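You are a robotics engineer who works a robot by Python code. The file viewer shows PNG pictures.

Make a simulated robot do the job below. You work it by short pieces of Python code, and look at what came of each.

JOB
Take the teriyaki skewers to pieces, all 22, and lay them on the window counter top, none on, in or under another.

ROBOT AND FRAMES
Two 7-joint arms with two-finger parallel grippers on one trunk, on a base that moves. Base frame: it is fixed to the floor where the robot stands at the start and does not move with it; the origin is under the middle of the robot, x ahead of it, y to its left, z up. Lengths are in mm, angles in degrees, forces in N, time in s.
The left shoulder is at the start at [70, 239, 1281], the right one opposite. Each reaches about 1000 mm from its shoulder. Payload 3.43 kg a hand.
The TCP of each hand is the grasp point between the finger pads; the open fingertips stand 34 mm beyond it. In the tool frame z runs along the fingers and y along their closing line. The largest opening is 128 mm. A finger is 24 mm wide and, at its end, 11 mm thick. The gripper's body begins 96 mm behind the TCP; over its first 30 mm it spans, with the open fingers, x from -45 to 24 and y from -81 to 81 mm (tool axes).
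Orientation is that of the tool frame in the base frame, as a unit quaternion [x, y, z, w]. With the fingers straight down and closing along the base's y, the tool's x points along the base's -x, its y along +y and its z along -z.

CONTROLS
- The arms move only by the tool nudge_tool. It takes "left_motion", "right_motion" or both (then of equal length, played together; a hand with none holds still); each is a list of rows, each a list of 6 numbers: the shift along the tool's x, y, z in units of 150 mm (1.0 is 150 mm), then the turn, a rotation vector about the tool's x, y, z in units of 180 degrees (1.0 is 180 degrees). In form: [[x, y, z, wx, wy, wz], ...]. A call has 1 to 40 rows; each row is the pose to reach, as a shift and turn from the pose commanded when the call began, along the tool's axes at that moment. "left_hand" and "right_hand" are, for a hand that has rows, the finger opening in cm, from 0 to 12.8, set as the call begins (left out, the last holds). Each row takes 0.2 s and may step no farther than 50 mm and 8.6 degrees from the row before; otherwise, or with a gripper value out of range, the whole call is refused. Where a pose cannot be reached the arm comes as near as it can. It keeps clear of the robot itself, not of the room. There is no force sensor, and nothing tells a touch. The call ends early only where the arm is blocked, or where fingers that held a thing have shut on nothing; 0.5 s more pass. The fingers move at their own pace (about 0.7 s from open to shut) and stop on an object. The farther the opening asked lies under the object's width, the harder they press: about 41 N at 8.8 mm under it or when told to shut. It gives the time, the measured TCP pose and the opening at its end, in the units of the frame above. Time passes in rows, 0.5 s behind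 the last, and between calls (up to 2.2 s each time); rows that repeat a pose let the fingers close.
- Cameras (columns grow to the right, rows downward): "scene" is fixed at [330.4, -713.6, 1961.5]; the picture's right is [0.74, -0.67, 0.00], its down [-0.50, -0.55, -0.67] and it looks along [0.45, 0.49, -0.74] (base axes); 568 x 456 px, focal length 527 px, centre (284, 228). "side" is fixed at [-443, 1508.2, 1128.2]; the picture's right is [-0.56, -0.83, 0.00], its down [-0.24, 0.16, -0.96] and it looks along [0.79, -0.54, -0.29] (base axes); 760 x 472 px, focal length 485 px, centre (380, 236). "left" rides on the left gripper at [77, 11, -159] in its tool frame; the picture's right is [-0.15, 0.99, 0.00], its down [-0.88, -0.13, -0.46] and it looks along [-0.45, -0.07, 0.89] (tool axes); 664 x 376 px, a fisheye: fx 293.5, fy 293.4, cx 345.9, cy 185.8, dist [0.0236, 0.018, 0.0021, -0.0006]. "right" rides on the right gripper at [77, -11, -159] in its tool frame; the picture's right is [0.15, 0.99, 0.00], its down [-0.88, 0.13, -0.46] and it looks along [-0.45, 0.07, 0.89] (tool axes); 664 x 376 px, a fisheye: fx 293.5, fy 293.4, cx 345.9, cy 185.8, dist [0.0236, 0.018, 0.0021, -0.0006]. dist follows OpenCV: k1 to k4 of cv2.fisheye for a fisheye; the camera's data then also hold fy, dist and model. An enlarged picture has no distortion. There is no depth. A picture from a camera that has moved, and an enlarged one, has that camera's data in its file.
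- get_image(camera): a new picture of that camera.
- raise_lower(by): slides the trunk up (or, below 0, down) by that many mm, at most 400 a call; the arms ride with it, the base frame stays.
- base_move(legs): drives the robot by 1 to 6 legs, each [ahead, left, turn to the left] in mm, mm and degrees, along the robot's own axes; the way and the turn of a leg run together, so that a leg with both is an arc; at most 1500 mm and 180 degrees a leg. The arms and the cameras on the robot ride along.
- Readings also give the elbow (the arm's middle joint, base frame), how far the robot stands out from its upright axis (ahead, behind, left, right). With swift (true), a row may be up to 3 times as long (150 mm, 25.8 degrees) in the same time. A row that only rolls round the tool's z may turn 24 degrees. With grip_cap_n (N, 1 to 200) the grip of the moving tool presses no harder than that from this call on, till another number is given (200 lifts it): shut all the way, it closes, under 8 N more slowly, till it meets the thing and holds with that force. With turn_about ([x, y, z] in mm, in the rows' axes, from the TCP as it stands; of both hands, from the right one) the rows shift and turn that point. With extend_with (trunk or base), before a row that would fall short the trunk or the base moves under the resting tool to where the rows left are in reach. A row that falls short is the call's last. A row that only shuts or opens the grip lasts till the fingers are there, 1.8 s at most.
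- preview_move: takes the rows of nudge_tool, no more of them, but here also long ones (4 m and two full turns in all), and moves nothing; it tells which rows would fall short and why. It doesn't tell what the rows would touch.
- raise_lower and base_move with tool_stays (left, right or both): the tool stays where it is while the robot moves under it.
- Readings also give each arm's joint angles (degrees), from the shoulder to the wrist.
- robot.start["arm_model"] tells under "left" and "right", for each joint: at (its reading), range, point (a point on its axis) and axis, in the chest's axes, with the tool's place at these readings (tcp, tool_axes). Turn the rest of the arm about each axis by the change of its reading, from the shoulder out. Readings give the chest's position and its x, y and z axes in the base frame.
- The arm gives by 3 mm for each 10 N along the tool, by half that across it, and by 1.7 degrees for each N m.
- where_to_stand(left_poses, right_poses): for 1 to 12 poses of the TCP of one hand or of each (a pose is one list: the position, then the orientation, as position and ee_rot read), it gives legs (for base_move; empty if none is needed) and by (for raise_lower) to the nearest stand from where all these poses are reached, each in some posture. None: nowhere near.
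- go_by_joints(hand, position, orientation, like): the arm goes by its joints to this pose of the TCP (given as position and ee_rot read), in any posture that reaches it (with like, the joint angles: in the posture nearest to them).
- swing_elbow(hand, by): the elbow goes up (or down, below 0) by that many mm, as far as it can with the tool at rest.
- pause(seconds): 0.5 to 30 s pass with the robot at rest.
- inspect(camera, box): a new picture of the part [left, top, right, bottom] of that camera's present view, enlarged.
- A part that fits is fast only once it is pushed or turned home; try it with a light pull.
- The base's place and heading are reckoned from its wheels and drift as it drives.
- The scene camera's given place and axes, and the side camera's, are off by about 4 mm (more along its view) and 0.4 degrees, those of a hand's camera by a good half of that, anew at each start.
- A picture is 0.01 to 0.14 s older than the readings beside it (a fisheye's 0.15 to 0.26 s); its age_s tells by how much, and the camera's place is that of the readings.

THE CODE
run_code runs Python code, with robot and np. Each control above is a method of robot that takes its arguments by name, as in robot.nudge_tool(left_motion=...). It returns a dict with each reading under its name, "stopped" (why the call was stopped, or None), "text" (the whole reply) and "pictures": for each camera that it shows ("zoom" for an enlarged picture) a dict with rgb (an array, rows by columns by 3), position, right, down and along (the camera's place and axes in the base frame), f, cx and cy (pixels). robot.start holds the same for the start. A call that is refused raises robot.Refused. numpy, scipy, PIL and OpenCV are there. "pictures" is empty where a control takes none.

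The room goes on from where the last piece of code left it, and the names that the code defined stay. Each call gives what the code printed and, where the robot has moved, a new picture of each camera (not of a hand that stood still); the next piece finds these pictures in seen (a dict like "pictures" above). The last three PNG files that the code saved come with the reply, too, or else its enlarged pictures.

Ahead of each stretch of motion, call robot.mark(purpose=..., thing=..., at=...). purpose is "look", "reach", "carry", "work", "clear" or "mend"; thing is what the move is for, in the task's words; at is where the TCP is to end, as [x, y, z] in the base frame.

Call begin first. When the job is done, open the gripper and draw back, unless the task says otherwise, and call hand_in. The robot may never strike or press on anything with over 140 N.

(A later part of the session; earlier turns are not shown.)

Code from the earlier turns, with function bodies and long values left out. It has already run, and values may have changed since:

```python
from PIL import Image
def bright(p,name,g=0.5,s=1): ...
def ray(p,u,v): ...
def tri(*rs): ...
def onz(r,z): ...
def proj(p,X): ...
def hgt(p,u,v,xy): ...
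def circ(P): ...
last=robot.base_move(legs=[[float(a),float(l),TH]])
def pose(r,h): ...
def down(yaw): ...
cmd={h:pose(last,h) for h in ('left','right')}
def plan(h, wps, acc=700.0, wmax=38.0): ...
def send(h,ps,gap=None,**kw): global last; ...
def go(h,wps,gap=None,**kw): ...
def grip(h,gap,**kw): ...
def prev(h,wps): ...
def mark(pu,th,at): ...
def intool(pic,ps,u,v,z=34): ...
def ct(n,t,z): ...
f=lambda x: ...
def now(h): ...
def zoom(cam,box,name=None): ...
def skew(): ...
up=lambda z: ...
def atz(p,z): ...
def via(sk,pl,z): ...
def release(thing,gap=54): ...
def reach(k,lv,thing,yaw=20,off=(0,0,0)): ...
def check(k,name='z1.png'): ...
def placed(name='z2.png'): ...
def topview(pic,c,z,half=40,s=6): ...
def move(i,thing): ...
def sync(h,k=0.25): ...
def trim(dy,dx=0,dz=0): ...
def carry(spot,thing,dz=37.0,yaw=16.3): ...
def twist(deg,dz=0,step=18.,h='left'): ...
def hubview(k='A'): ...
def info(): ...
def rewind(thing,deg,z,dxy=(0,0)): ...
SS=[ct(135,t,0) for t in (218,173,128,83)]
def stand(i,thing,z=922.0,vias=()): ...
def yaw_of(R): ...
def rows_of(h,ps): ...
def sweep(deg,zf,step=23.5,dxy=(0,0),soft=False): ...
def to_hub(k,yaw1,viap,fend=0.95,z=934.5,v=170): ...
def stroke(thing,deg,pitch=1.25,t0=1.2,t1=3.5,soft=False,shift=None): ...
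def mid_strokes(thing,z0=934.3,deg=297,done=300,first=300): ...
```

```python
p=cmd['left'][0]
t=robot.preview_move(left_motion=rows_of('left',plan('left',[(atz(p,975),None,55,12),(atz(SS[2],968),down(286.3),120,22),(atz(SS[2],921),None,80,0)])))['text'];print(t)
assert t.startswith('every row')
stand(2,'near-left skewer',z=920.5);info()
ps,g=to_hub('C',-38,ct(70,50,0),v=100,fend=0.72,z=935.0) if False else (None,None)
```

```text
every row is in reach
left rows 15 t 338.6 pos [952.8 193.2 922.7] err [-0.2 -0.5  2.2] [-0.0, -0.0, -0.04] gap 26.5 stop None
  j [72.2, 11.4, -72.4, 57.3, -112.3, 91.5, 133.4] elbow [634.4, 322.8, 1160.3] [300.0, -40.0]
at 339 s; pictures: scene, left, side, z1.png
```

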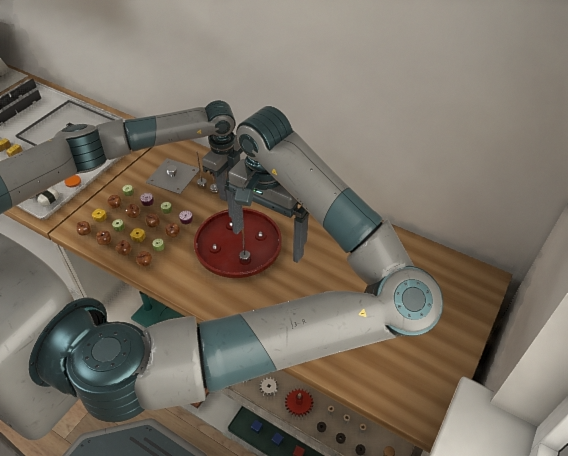

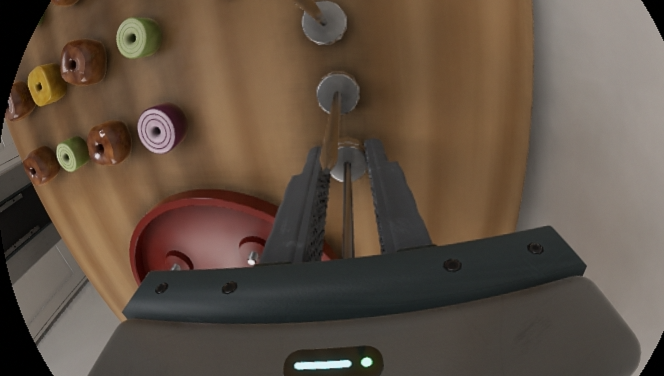

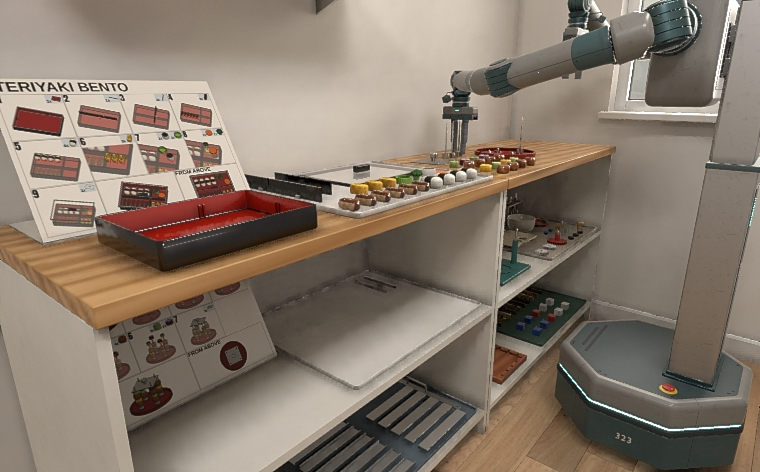

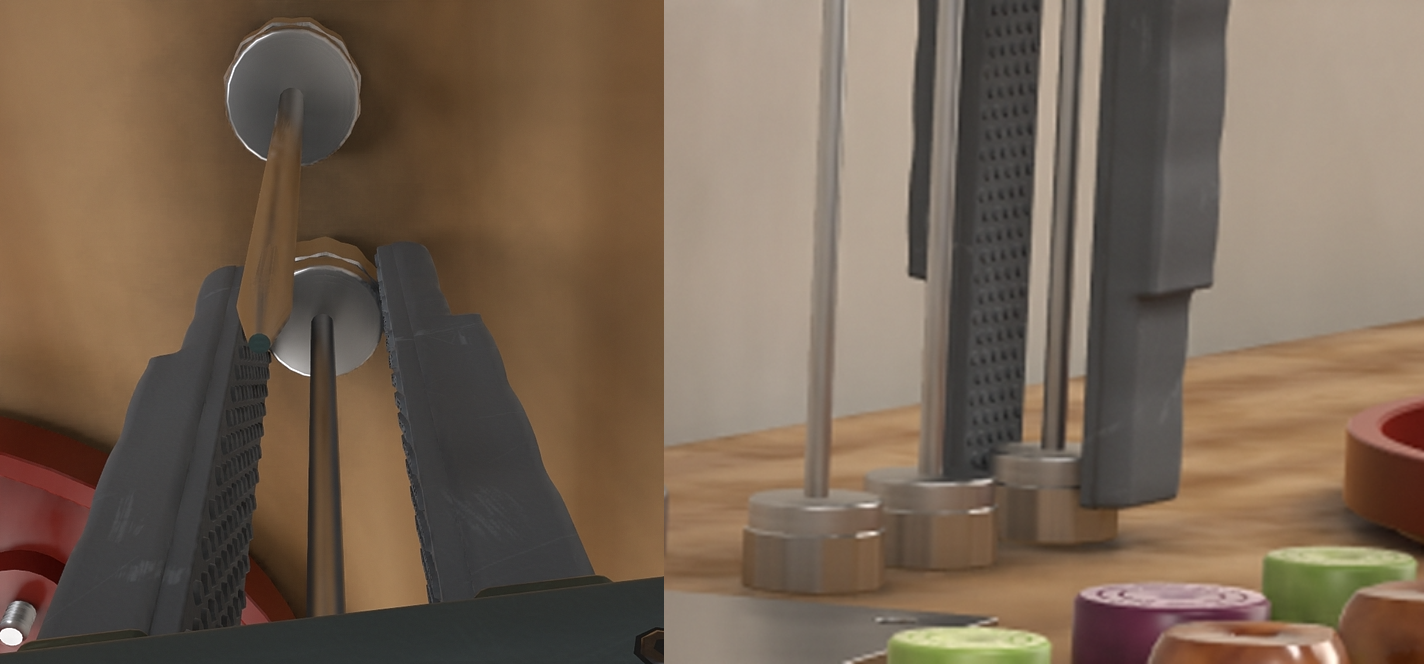

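```python
ps,g=to_hub('C',-38,ct(50,20,0),v=82,fend=0.74,z=935.0)
t=robot.preview_move(left_motion=rows_of('left',ps))['text'];print(t)
```

```text
27 max step 22.838028169014088
   [135.  128.  938.3 286.3]
   [135.  118.5 965.3 286.3]
   [135.  100.5 993.3 286.3]
   [ 130.7   84.3 1017.4  286.3]
   [ 120.8   72.9 1032.9  278.3]
   [ 110.3   64.7 1043.   261.2]
   [  99.9   57.  1052.5  238.3]
   [  89.5   49.3 1062.   215.5]
   [  79.1   41.5 1071.5  192.7]
   [  68.6   33.8 1081.   169.8]
   [  57.8   25.8 1089.8  147. ]
   [  45.9   16.8 1095.6  124.1]
   [  33.2    7.3 1098.3  101.3]
   [  20.4   -2.4 1098.7   78.5]
   [   7.5  -12.1 1098.9   55.6]
   [  -5.3  -21.8 1099.2   32.8]
   [ -18.1  -31.5 1099.5   10. ]
   [ -31.3  -41.5 1097.8  -12.9]
   [ -39.7  -47.9 1081.4  -30. ]
   [ -39.9  -47.9 1057.9  -38. ]
   [ -39.9  -47.9 1034.3  -38. ]
   [ -39.9  -47.9 1010.8  -38. ]
   [-39.9 -47.9 987.3 -38. ]
   [-39.9 -47.9 963.9 -38. ]
   [-39.9 -47.9 952.2 -38. ]
   [-39.9 -47.9 943.4 -38. ]
   [-39.9 -47.9 935.  -38. ]
every row is in reach
at 339 s; pictures: scene, side
```

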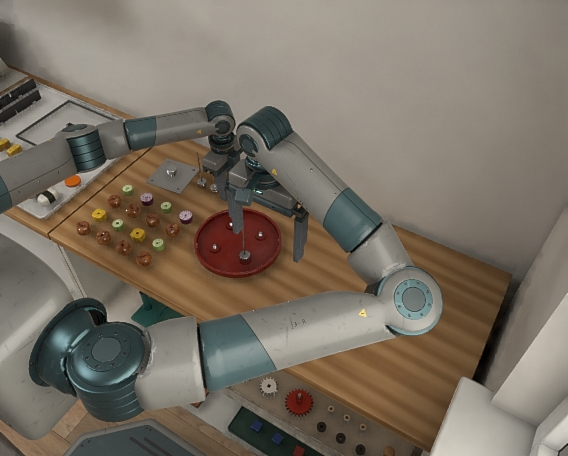

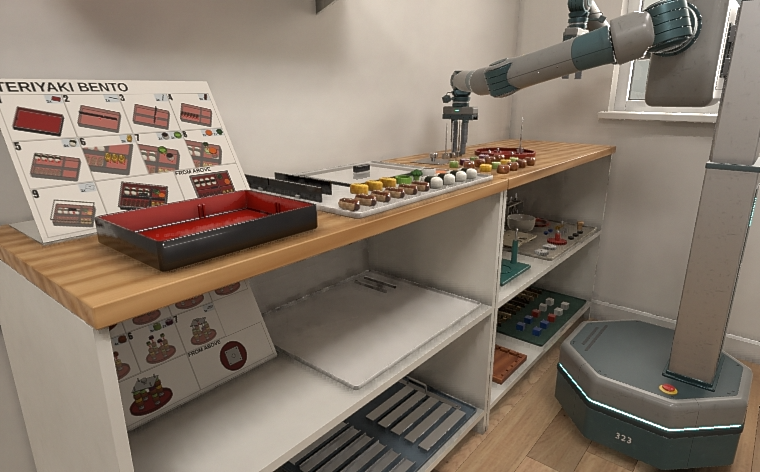

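```python
release('near-left skewer',46)
mark('reach','hub of the near-right skewer',g)
send('left',ps,swift=True);info()
H4=hubview('C')
S=zoom('side',[430,100,545,170],'z3.png')
```

```text
left rows 1 t 339.3 pos [952.8 192.4 921.3] err [-0.2 -1.3  0.8] [0.09, -0.07, -0.04] gap 45.4 stop None
left rows 27 t 345.4 pos [834.3 -25.3 934.6] err [-0.3 -1.1 -0.4] [-0.15, -0.07, 0.08] gap 45.4 stop None
  j [77.1, 4.1, -89.4, 84.7, -103.0, 88.3, -152.7] elbow [657.0, 267.8, 1187.9] [20.0, -340.0]
at 345 s; pictures: scene, left, side, z1.png, z2.png, z3.png
```

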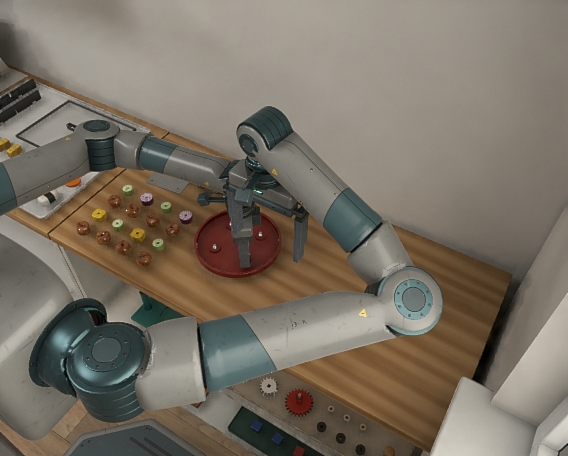

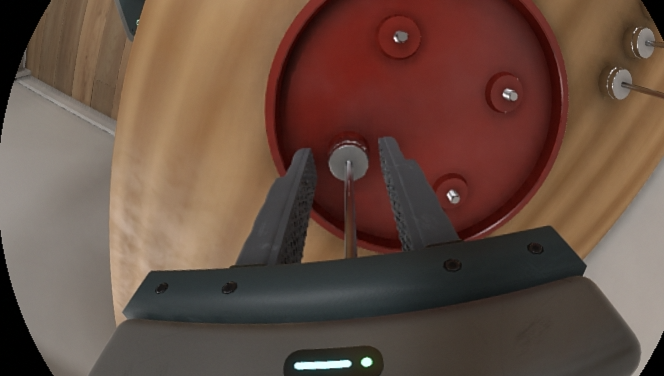

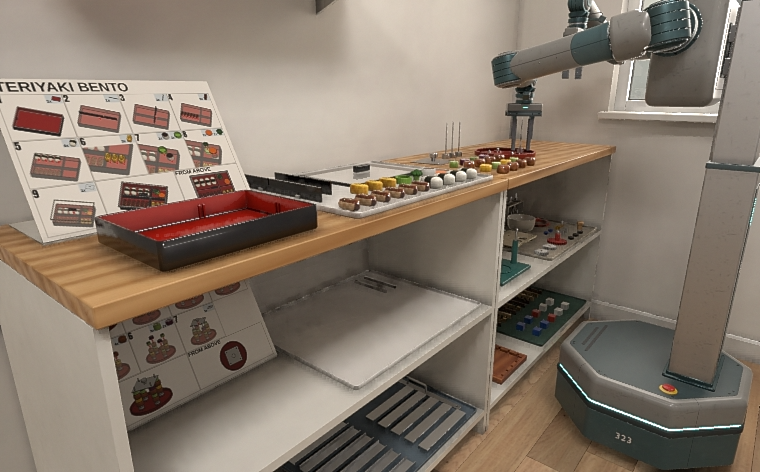

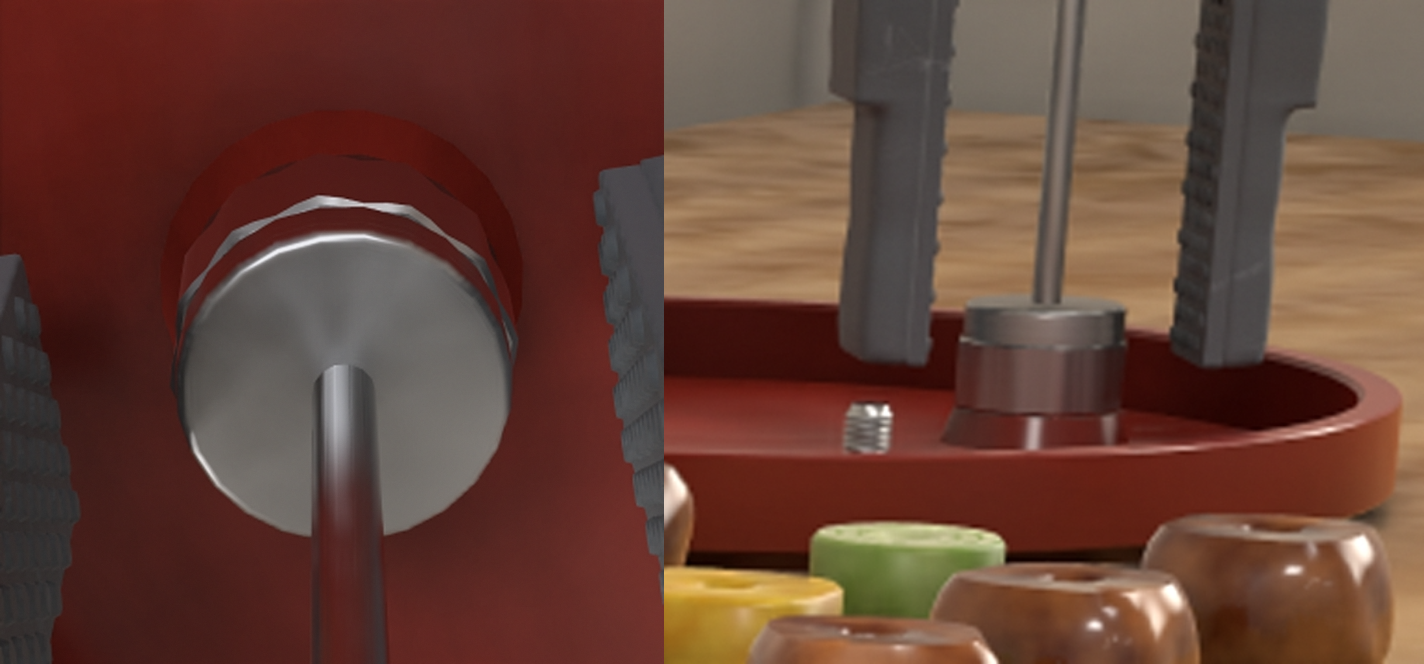

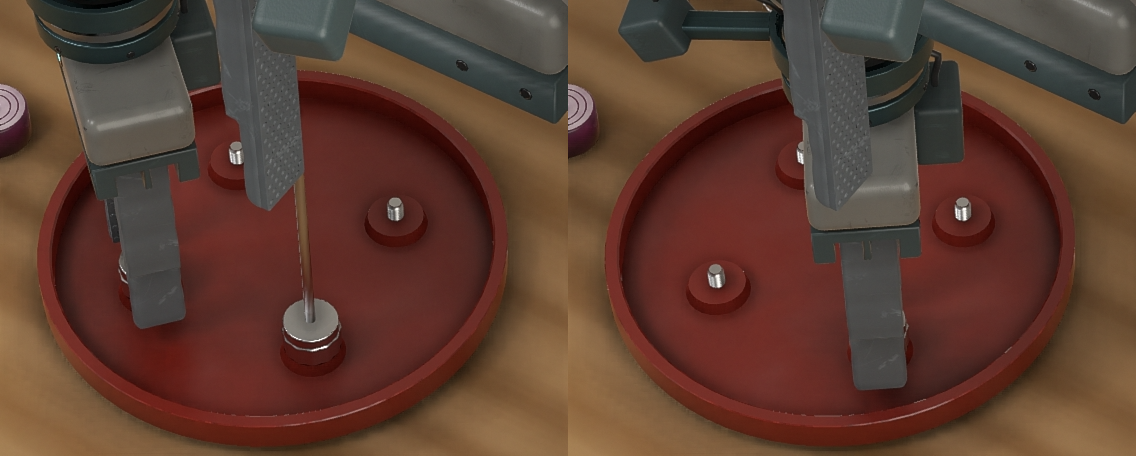

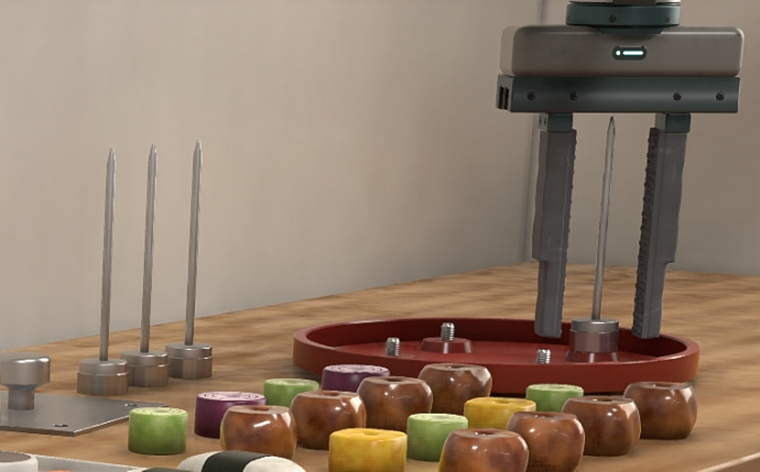

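```python
t=robot.preview_move(left_motion=rows_of('left',sweep(312,lambda f:936.)))['text'];print(t)
assert t.startswith('every row')
Ca=zoom('scene',[190,195,290,280])
stroke('near-right skewer',300,t0=0,t1=0,soft=True,shift=[0,0.9,0])
H5=hubview('C')
```

```text
every row is in reach
left rows 1 t 345.9 pos [834.6 -21.7 933.2] err [-0.6  1.8 -1.8] [0.07, -0.15, 0.19] gap 27.0 stop None
left rows 16 t 349.8 pos [835.1 -22.7 934.2] err [-0.1  0.8 -1.8] [0.24, -0.1, 0.13] gap 27.0 stop None
  j [57.3, -1.3, -60.6, 84.6, -128.9, 111.8, 135.7] elbow [619.6, 217.4, 1066.7] [320.0, -40.0]
at 350 s; pictures: scene, left, side, z1.png, z2.png
```

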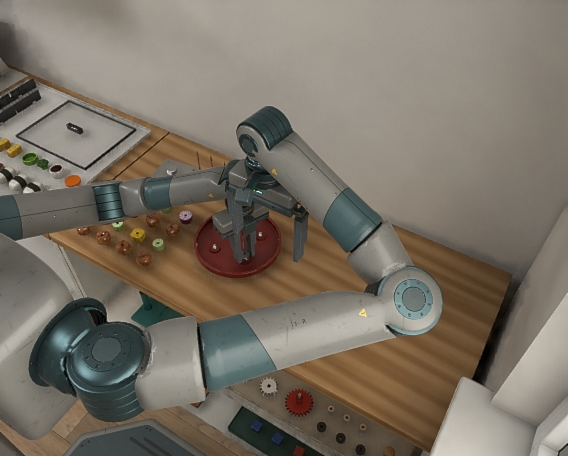

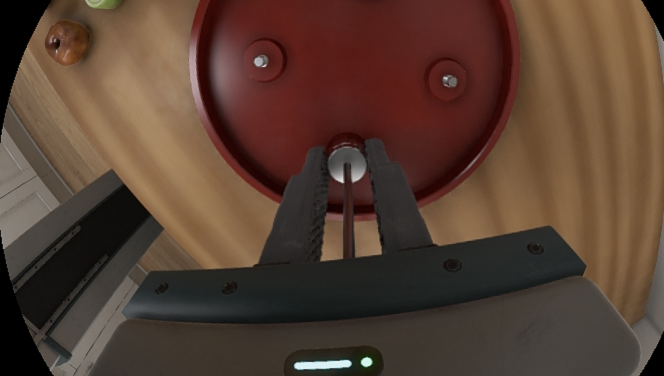

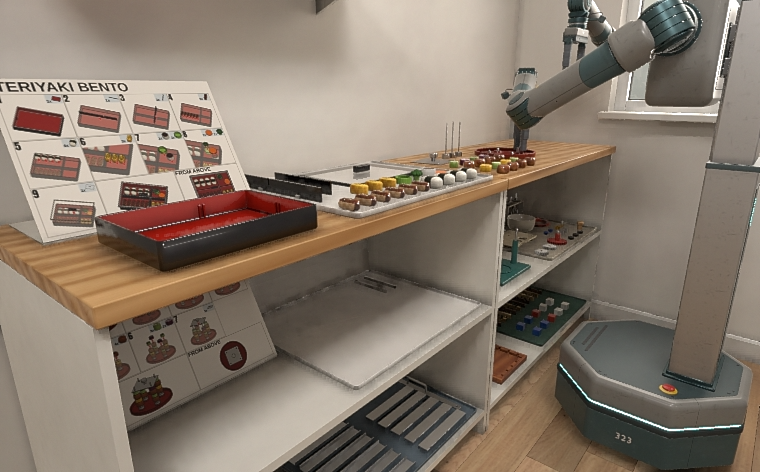

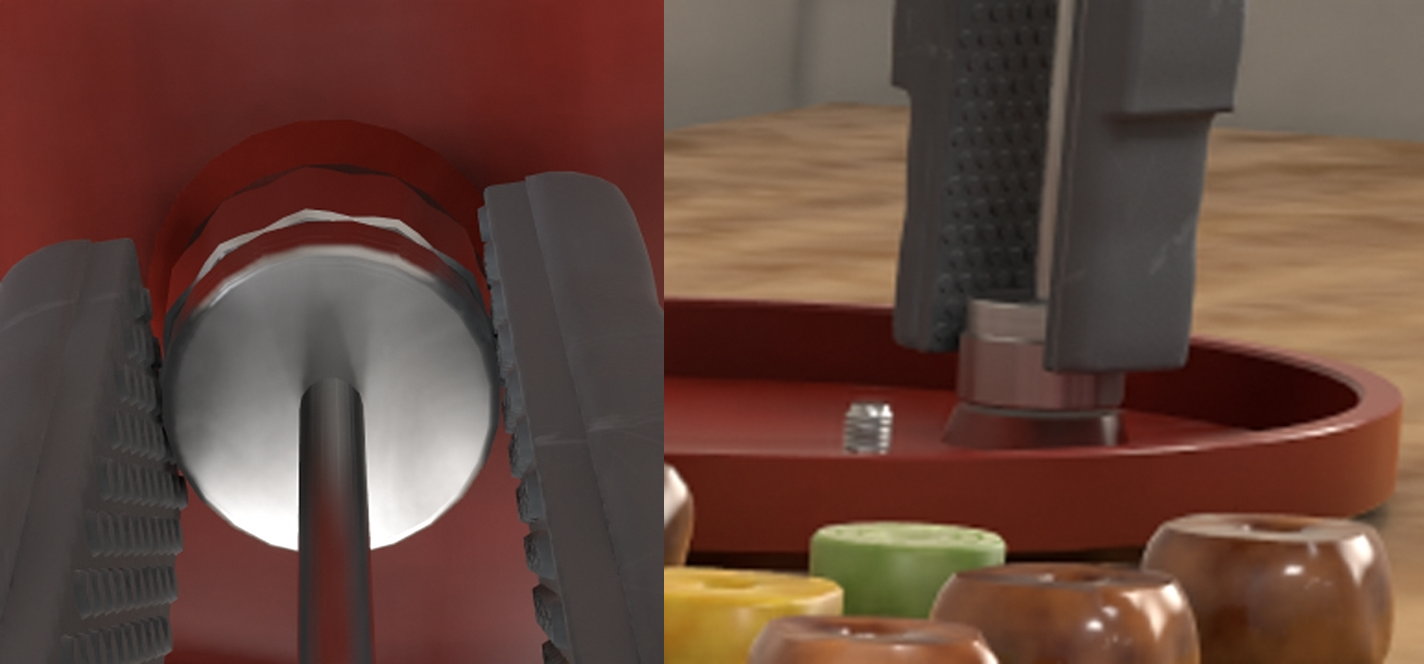

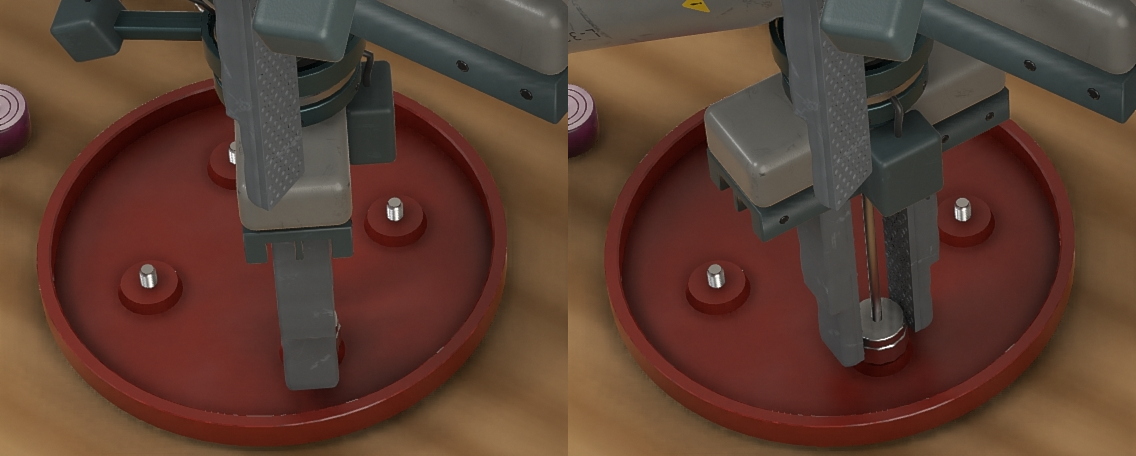

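```python
mid_strokes('near-right skewer',z0=935.5,first=306)
H5=hubview('C')
```

```text
left rows 1 t 350.5 pos [836.  -21.9 936.8] err [0.8 1.6 0.8] [-0.08, 0.09, 0.13] gap 38.9 stop None
left rows 15 t 354.1 pos [835.7 -22.3 936.5] err [ 0.5  1.2 -0. ] [-0.06, 0.15, -0.16] gap 38.9 stop None
  j [82.4, 3.8, -96.5, 84.5, -97.0, 82.2, -158.1] elbow [664.8, 266.5, 1222.5] [10.0, -340.0]
left rows 1 t 354.6 pos [835.7 -22.2 936.5] err [ 0.5  1.3 -0. ] [-0.11, 0.04, -0.16] gap 26.6 stop None
left rows 14 t 358.1 pos [835.6 -23.  937.4] err [ 0.4  0.5 -0.2] [-0.16, 0.02, 0.07] gap 26.6 stop None
  j [67.6, 2.7, -75.2, 84.5, -114.1, 100.2, 134.0] elbow [642.1, 254.0, 1126.7] [310.0, -50.0]
left rows 1 t 358.6 pos [836.8 -24.1 937. ] err [ 1.6 -0.6 -0.6] [-0.07, 0.09, 0.17] gap 38.7 stop None
left rows 14 t 362.1 pos [836.1 -23.  938.6] err [0.9 0.5 1. ] [-0.21, 0.09, 0.1] gap 38.7 stop None
  j [83.1, 3.8, -97.2, 84.5, -96.3, 81.6, -157.9] elbow [664.9, 269.3, 1230.5] [10.0, -340.0]
left rows 1 t 362.6 pos [835.6 -23.2 938.7] err [0.4 0.3 1.1] [-0.11, 0.04, 0.1] gap 27.0 stop None
left rows 14 t 366.1 pos [835.6 -23.1 939.2] err [0.4 0.4 0.6] [0.09, 0.07, -0.25] gap 27.0 stop None
  j [69.0, 2.9, -76.9, 84.4, -112.5, 99.1, 134.5] elbow [645.3, 256.9, 1136.3] [310.0, -50.0]
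left rows 1 t 366.6 pos [837.1 -24.7 937.9] err [ 1.9 -1.2 -0.7] [0.02, 0.16, -0.15] gap 38.7 stop None
left rows 14 t 370.1 pos [835.  -22.9 938.6] err [-0.2  0.6 -0. ] [-0.06, 0.15, 0.06] gap 38.7 stop None
  j [83.3, 3.7, -97.5, 84.4, -95.9, 81.4, -157.9] elbow [666.1, 266.6, 1230.1] [10.0, -340.0]
left rows 1 t 370.6 pos [835.1 -22.8 938.6] err [-0.1  0.7 -0. ] [-0.06, 0.15, 0.06] gap 26.8 stop None
left rows 14 t 374.1 pos [835.9 -22.3 938.3] err [ 0.7  1.2 -4.6] [-0.07, 0.09, 0.01] gap 26.8 stop None
  j [69.3, 3.1, -77.4, 84.6, -111.9, 98.6, 134.9] elbow [646.1, 259.3, 1139.8] [310.0, -40.0]
at 374 s; pictures: scene, left, side, z1.png, z2.png
```

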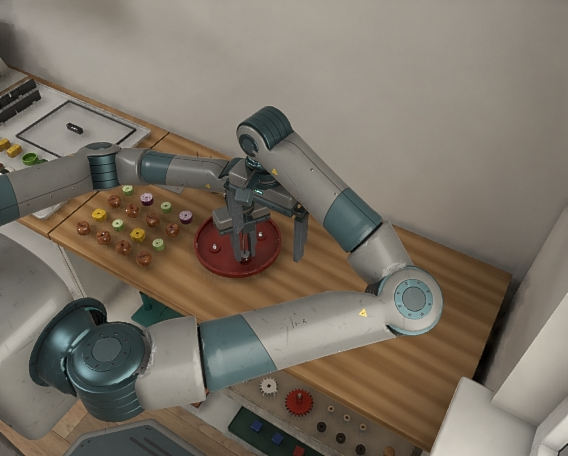

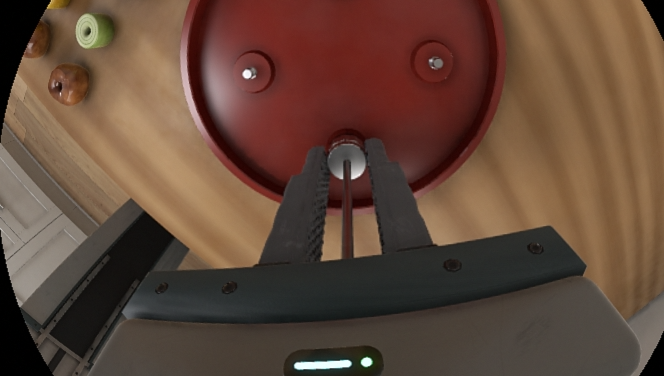

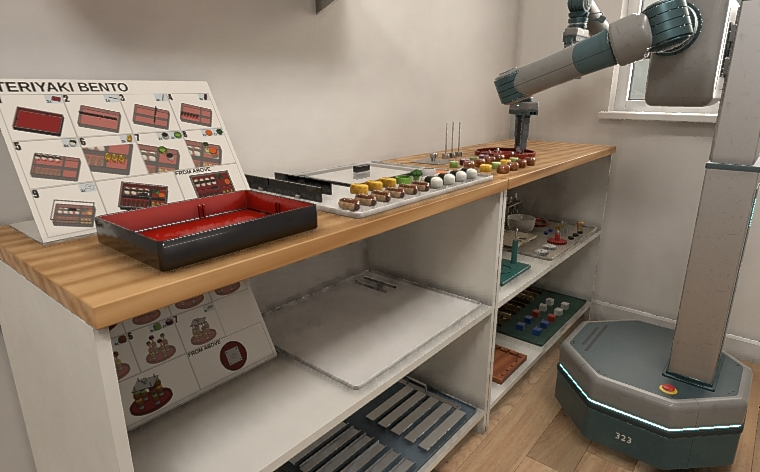

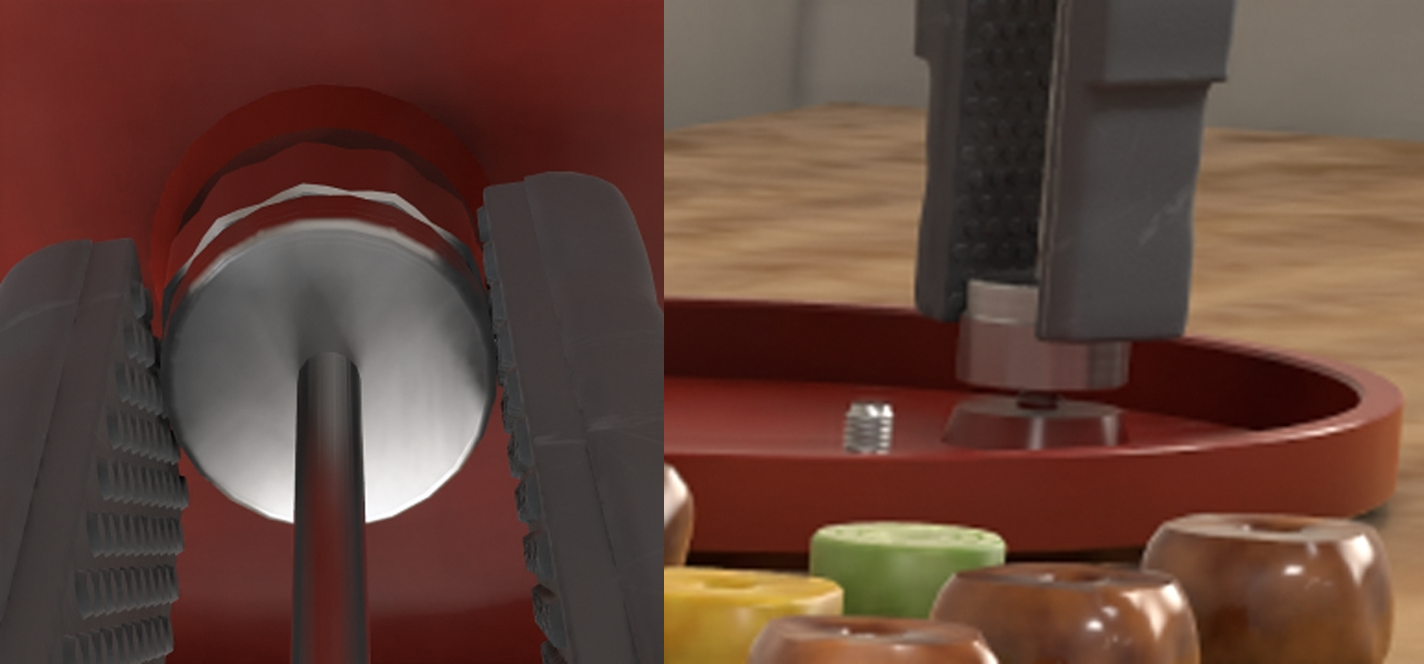

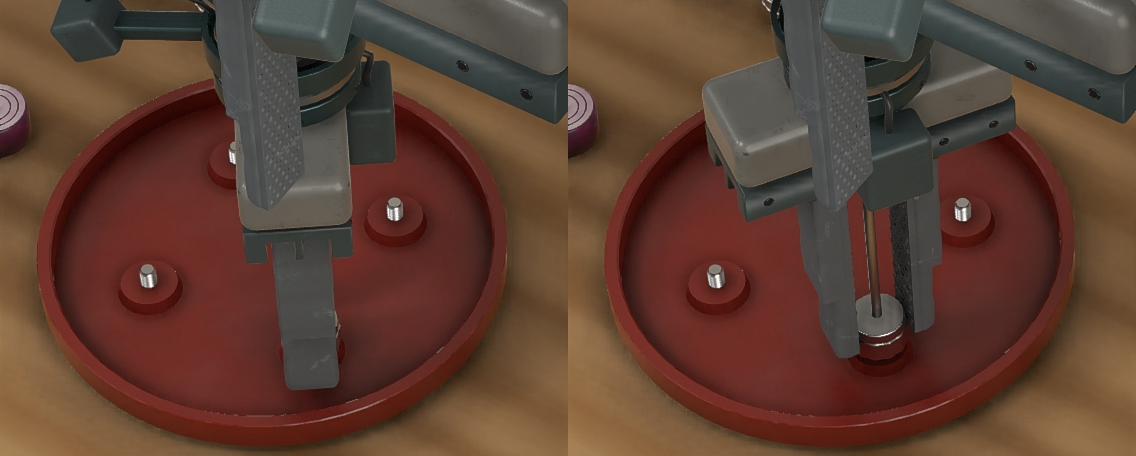

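```python
rewind('near-right skewer',297,938.7)
stroke('near-right skewer',314)
H5=hubview('C')
```

```text
left rows 1 t 374.8 pos [836.9 -24.7 943.7] err [ 1.7 -1.2  0.8] [-0.04, 0.25, 0.01] gap 38.9 stop None
left rows 14 t 378.2 pos [836.1 -22.2 938.8] err [0.9 1.3 0.1] [-0.13, 0.3, 0.21] gap 38.9 stop None
  j [83.4, 3.7, -97.6, 84.5, -96.0, 81.3, -157.8] elbow [667.0, 267.3, 1229.5] [10.0, -340.0]
left rows 1 t 378.7 pos [835.7 -21.9 938.8] err [0.5 1.6 0.1] [-0.06, 0.15, 0.21] gap 26.9 stop None
left rows 15 t 382.4 pos [834.7 -24.2 943.3] err [-0.5 -0.7  0. ] [0.08, 0.08, 0.16] gap 26.9 stop None
  j [68.7, 2.8, -76.0, 84.7, -112.9, 100.0, 151.7] elbow [648.2, 258.4, 1134.2] [320.0, -30.0]
at 382 s; pictures: scene, left, side, z1.png, z2.png
```

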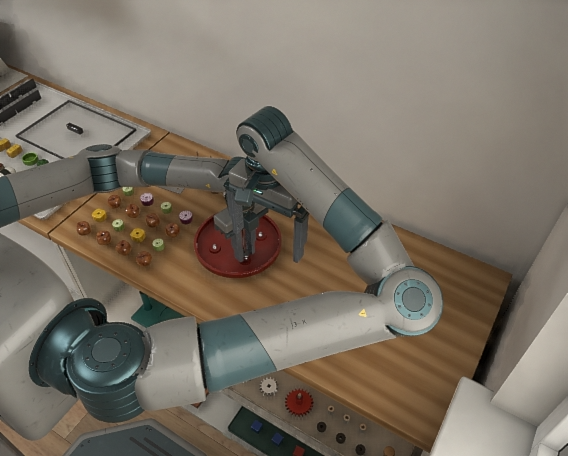

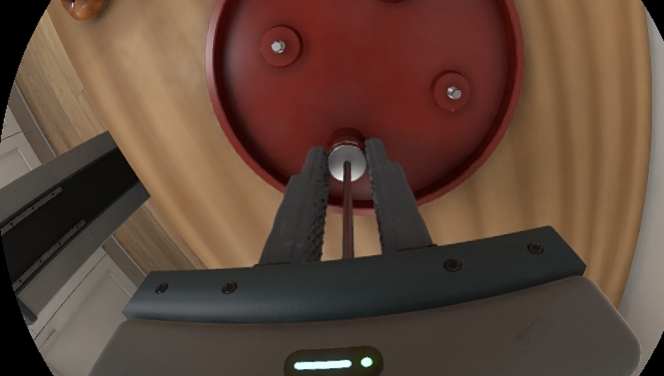

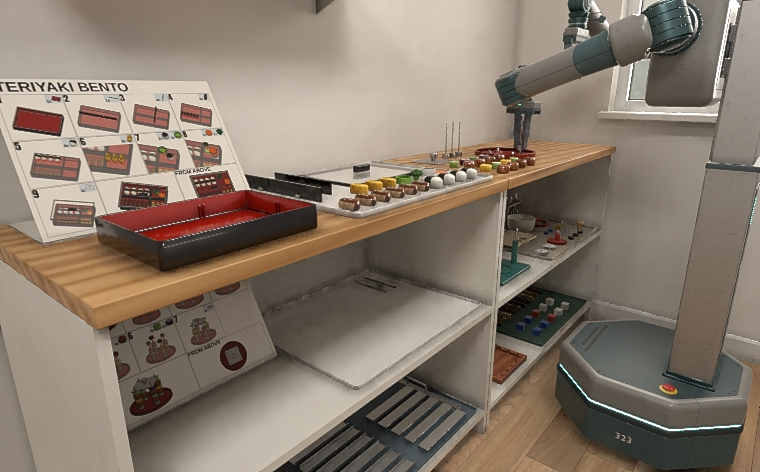

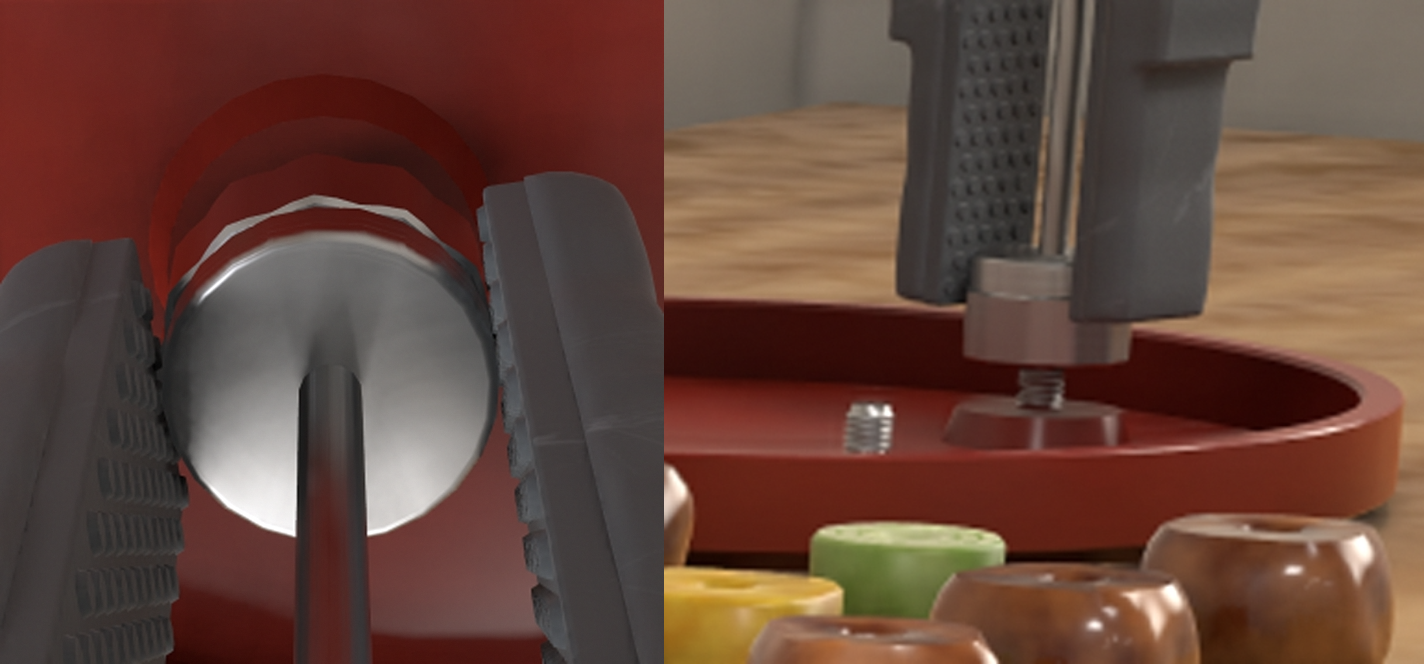

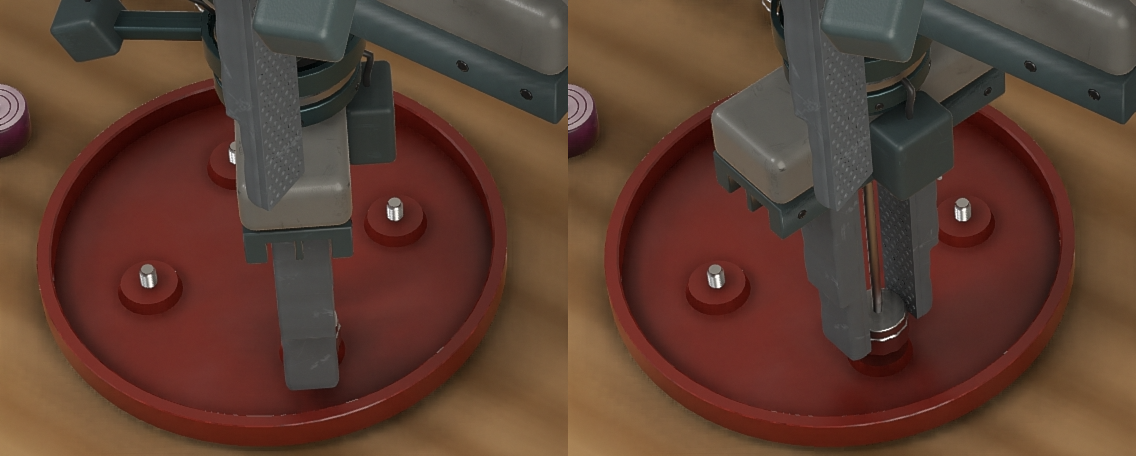

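```python
SS[3]=ct(144,84,0)
p=cmd['left'][0]
t=robot.preview_move(left_motion=rows_of('left',plan('left',[(atz(p,975),None,55,12),(atz(SS[3],968),down(286.3),120,22),(atz(SS[3],920),None,80,0),(atz(SS[3],1100),None,200,0)])))['text'];print(t)
assert t.startswith('every row')
stand(3,'near-right skewer',z=920.0);info()
```

```text
every row is in reach
left rows 16 t 386.0 pos [972.8 154.4 922.1] err [-1.2  0.4  2.1] [0.14, 0.18, 0.12] gap 26.9 stop None
  j [73.5, 4.7, -73.0, 48.6, -112.8, 90.3, 132.1] elbow [654.6, 273.8, 1173.6] [300.0, -40.0]
at 386 s; pictures: scene, left, side, z1.png
```

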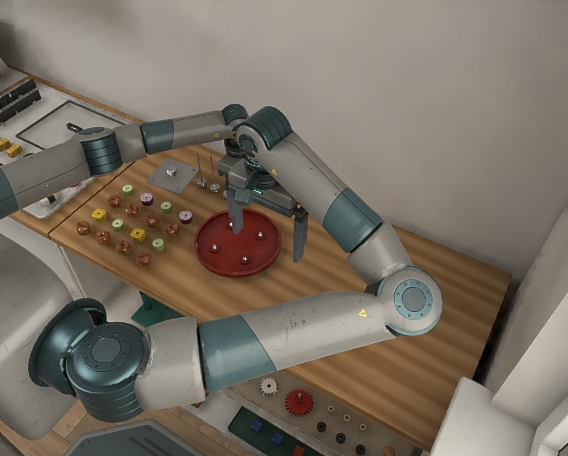

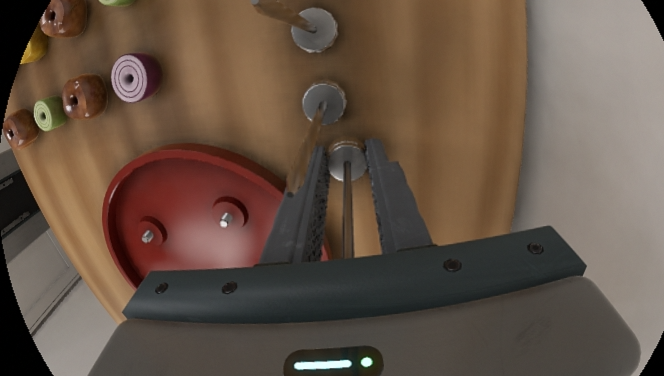

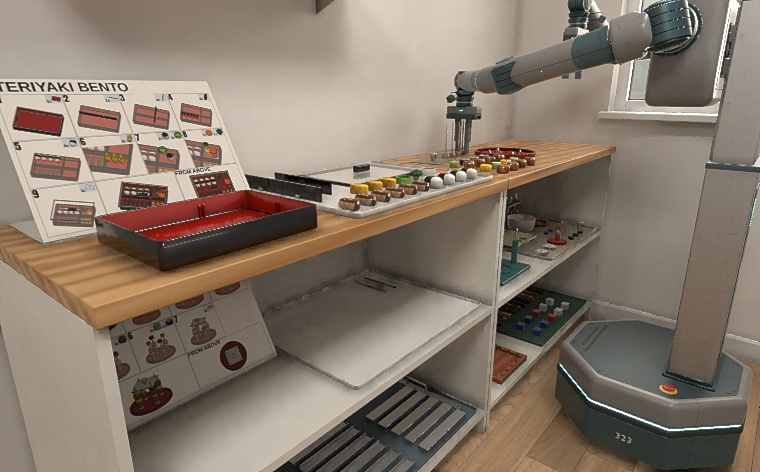

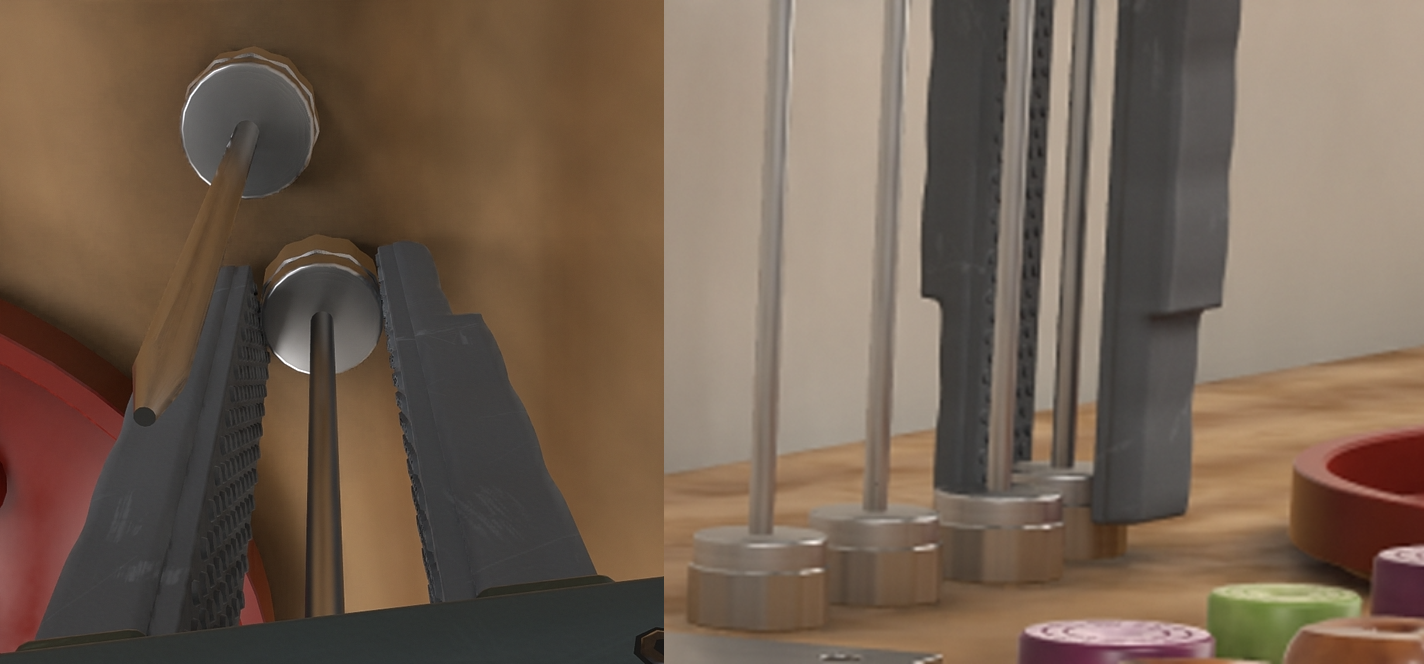

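```python
p=cmd['left'][0];end=ct(0,170,1190)
wp=[(atz(p,1125),None,160,40),(end,down(270),200,0)]
t=robot.preview_move(left_motion=rows_of('left',plan('left',wp)))['text'];print(t)
assert t.startswith('every row')
mark('clear','near-right skewer',end)
grip('left',43)
go('left',wp);info()
F1=zoom('scene',[45,135,300,290]);Image.fromarray(F1['rgb']).resize((1136,912),Image.LANCZOS).save('z1.png')
F2=zoom('side',[410,105,550,185]);Image.fromarray(F2['rgb']).resize((1330,826),Image.LANCZOS).save('z2.png')
a=robot.start['pictures']['side']['rgb'];b=robot.get_image(camera='side')['pictures']['side']['rgb']
Image.fromarray(np.vstack([a[70:470],b[70:470]])).save('z3.png')
```

```text
every row is in reach
left rows 1 t 386.8 pos [973.5 153.3 919.5] err [-0.5 -0.7 -0.5] [-0.07, -0.09, -0.04] gap 42.7 stop None
left rows 12 t 389.7 pos [ 810.7  197.1 1190.2] err [-1.   0.9  0.2] [-0.16, -0.32, 0.0] gap 42.7 stop None
  j [101.4, 29.3, -84.3, 95.0, -79.5, 99.9, 141.4] elbow [572.5, 436.1, 1361.9] [310.0, -30.0]
at 390 s; pictures: scene, left, side, z1.png, z2.png, z3.png
```

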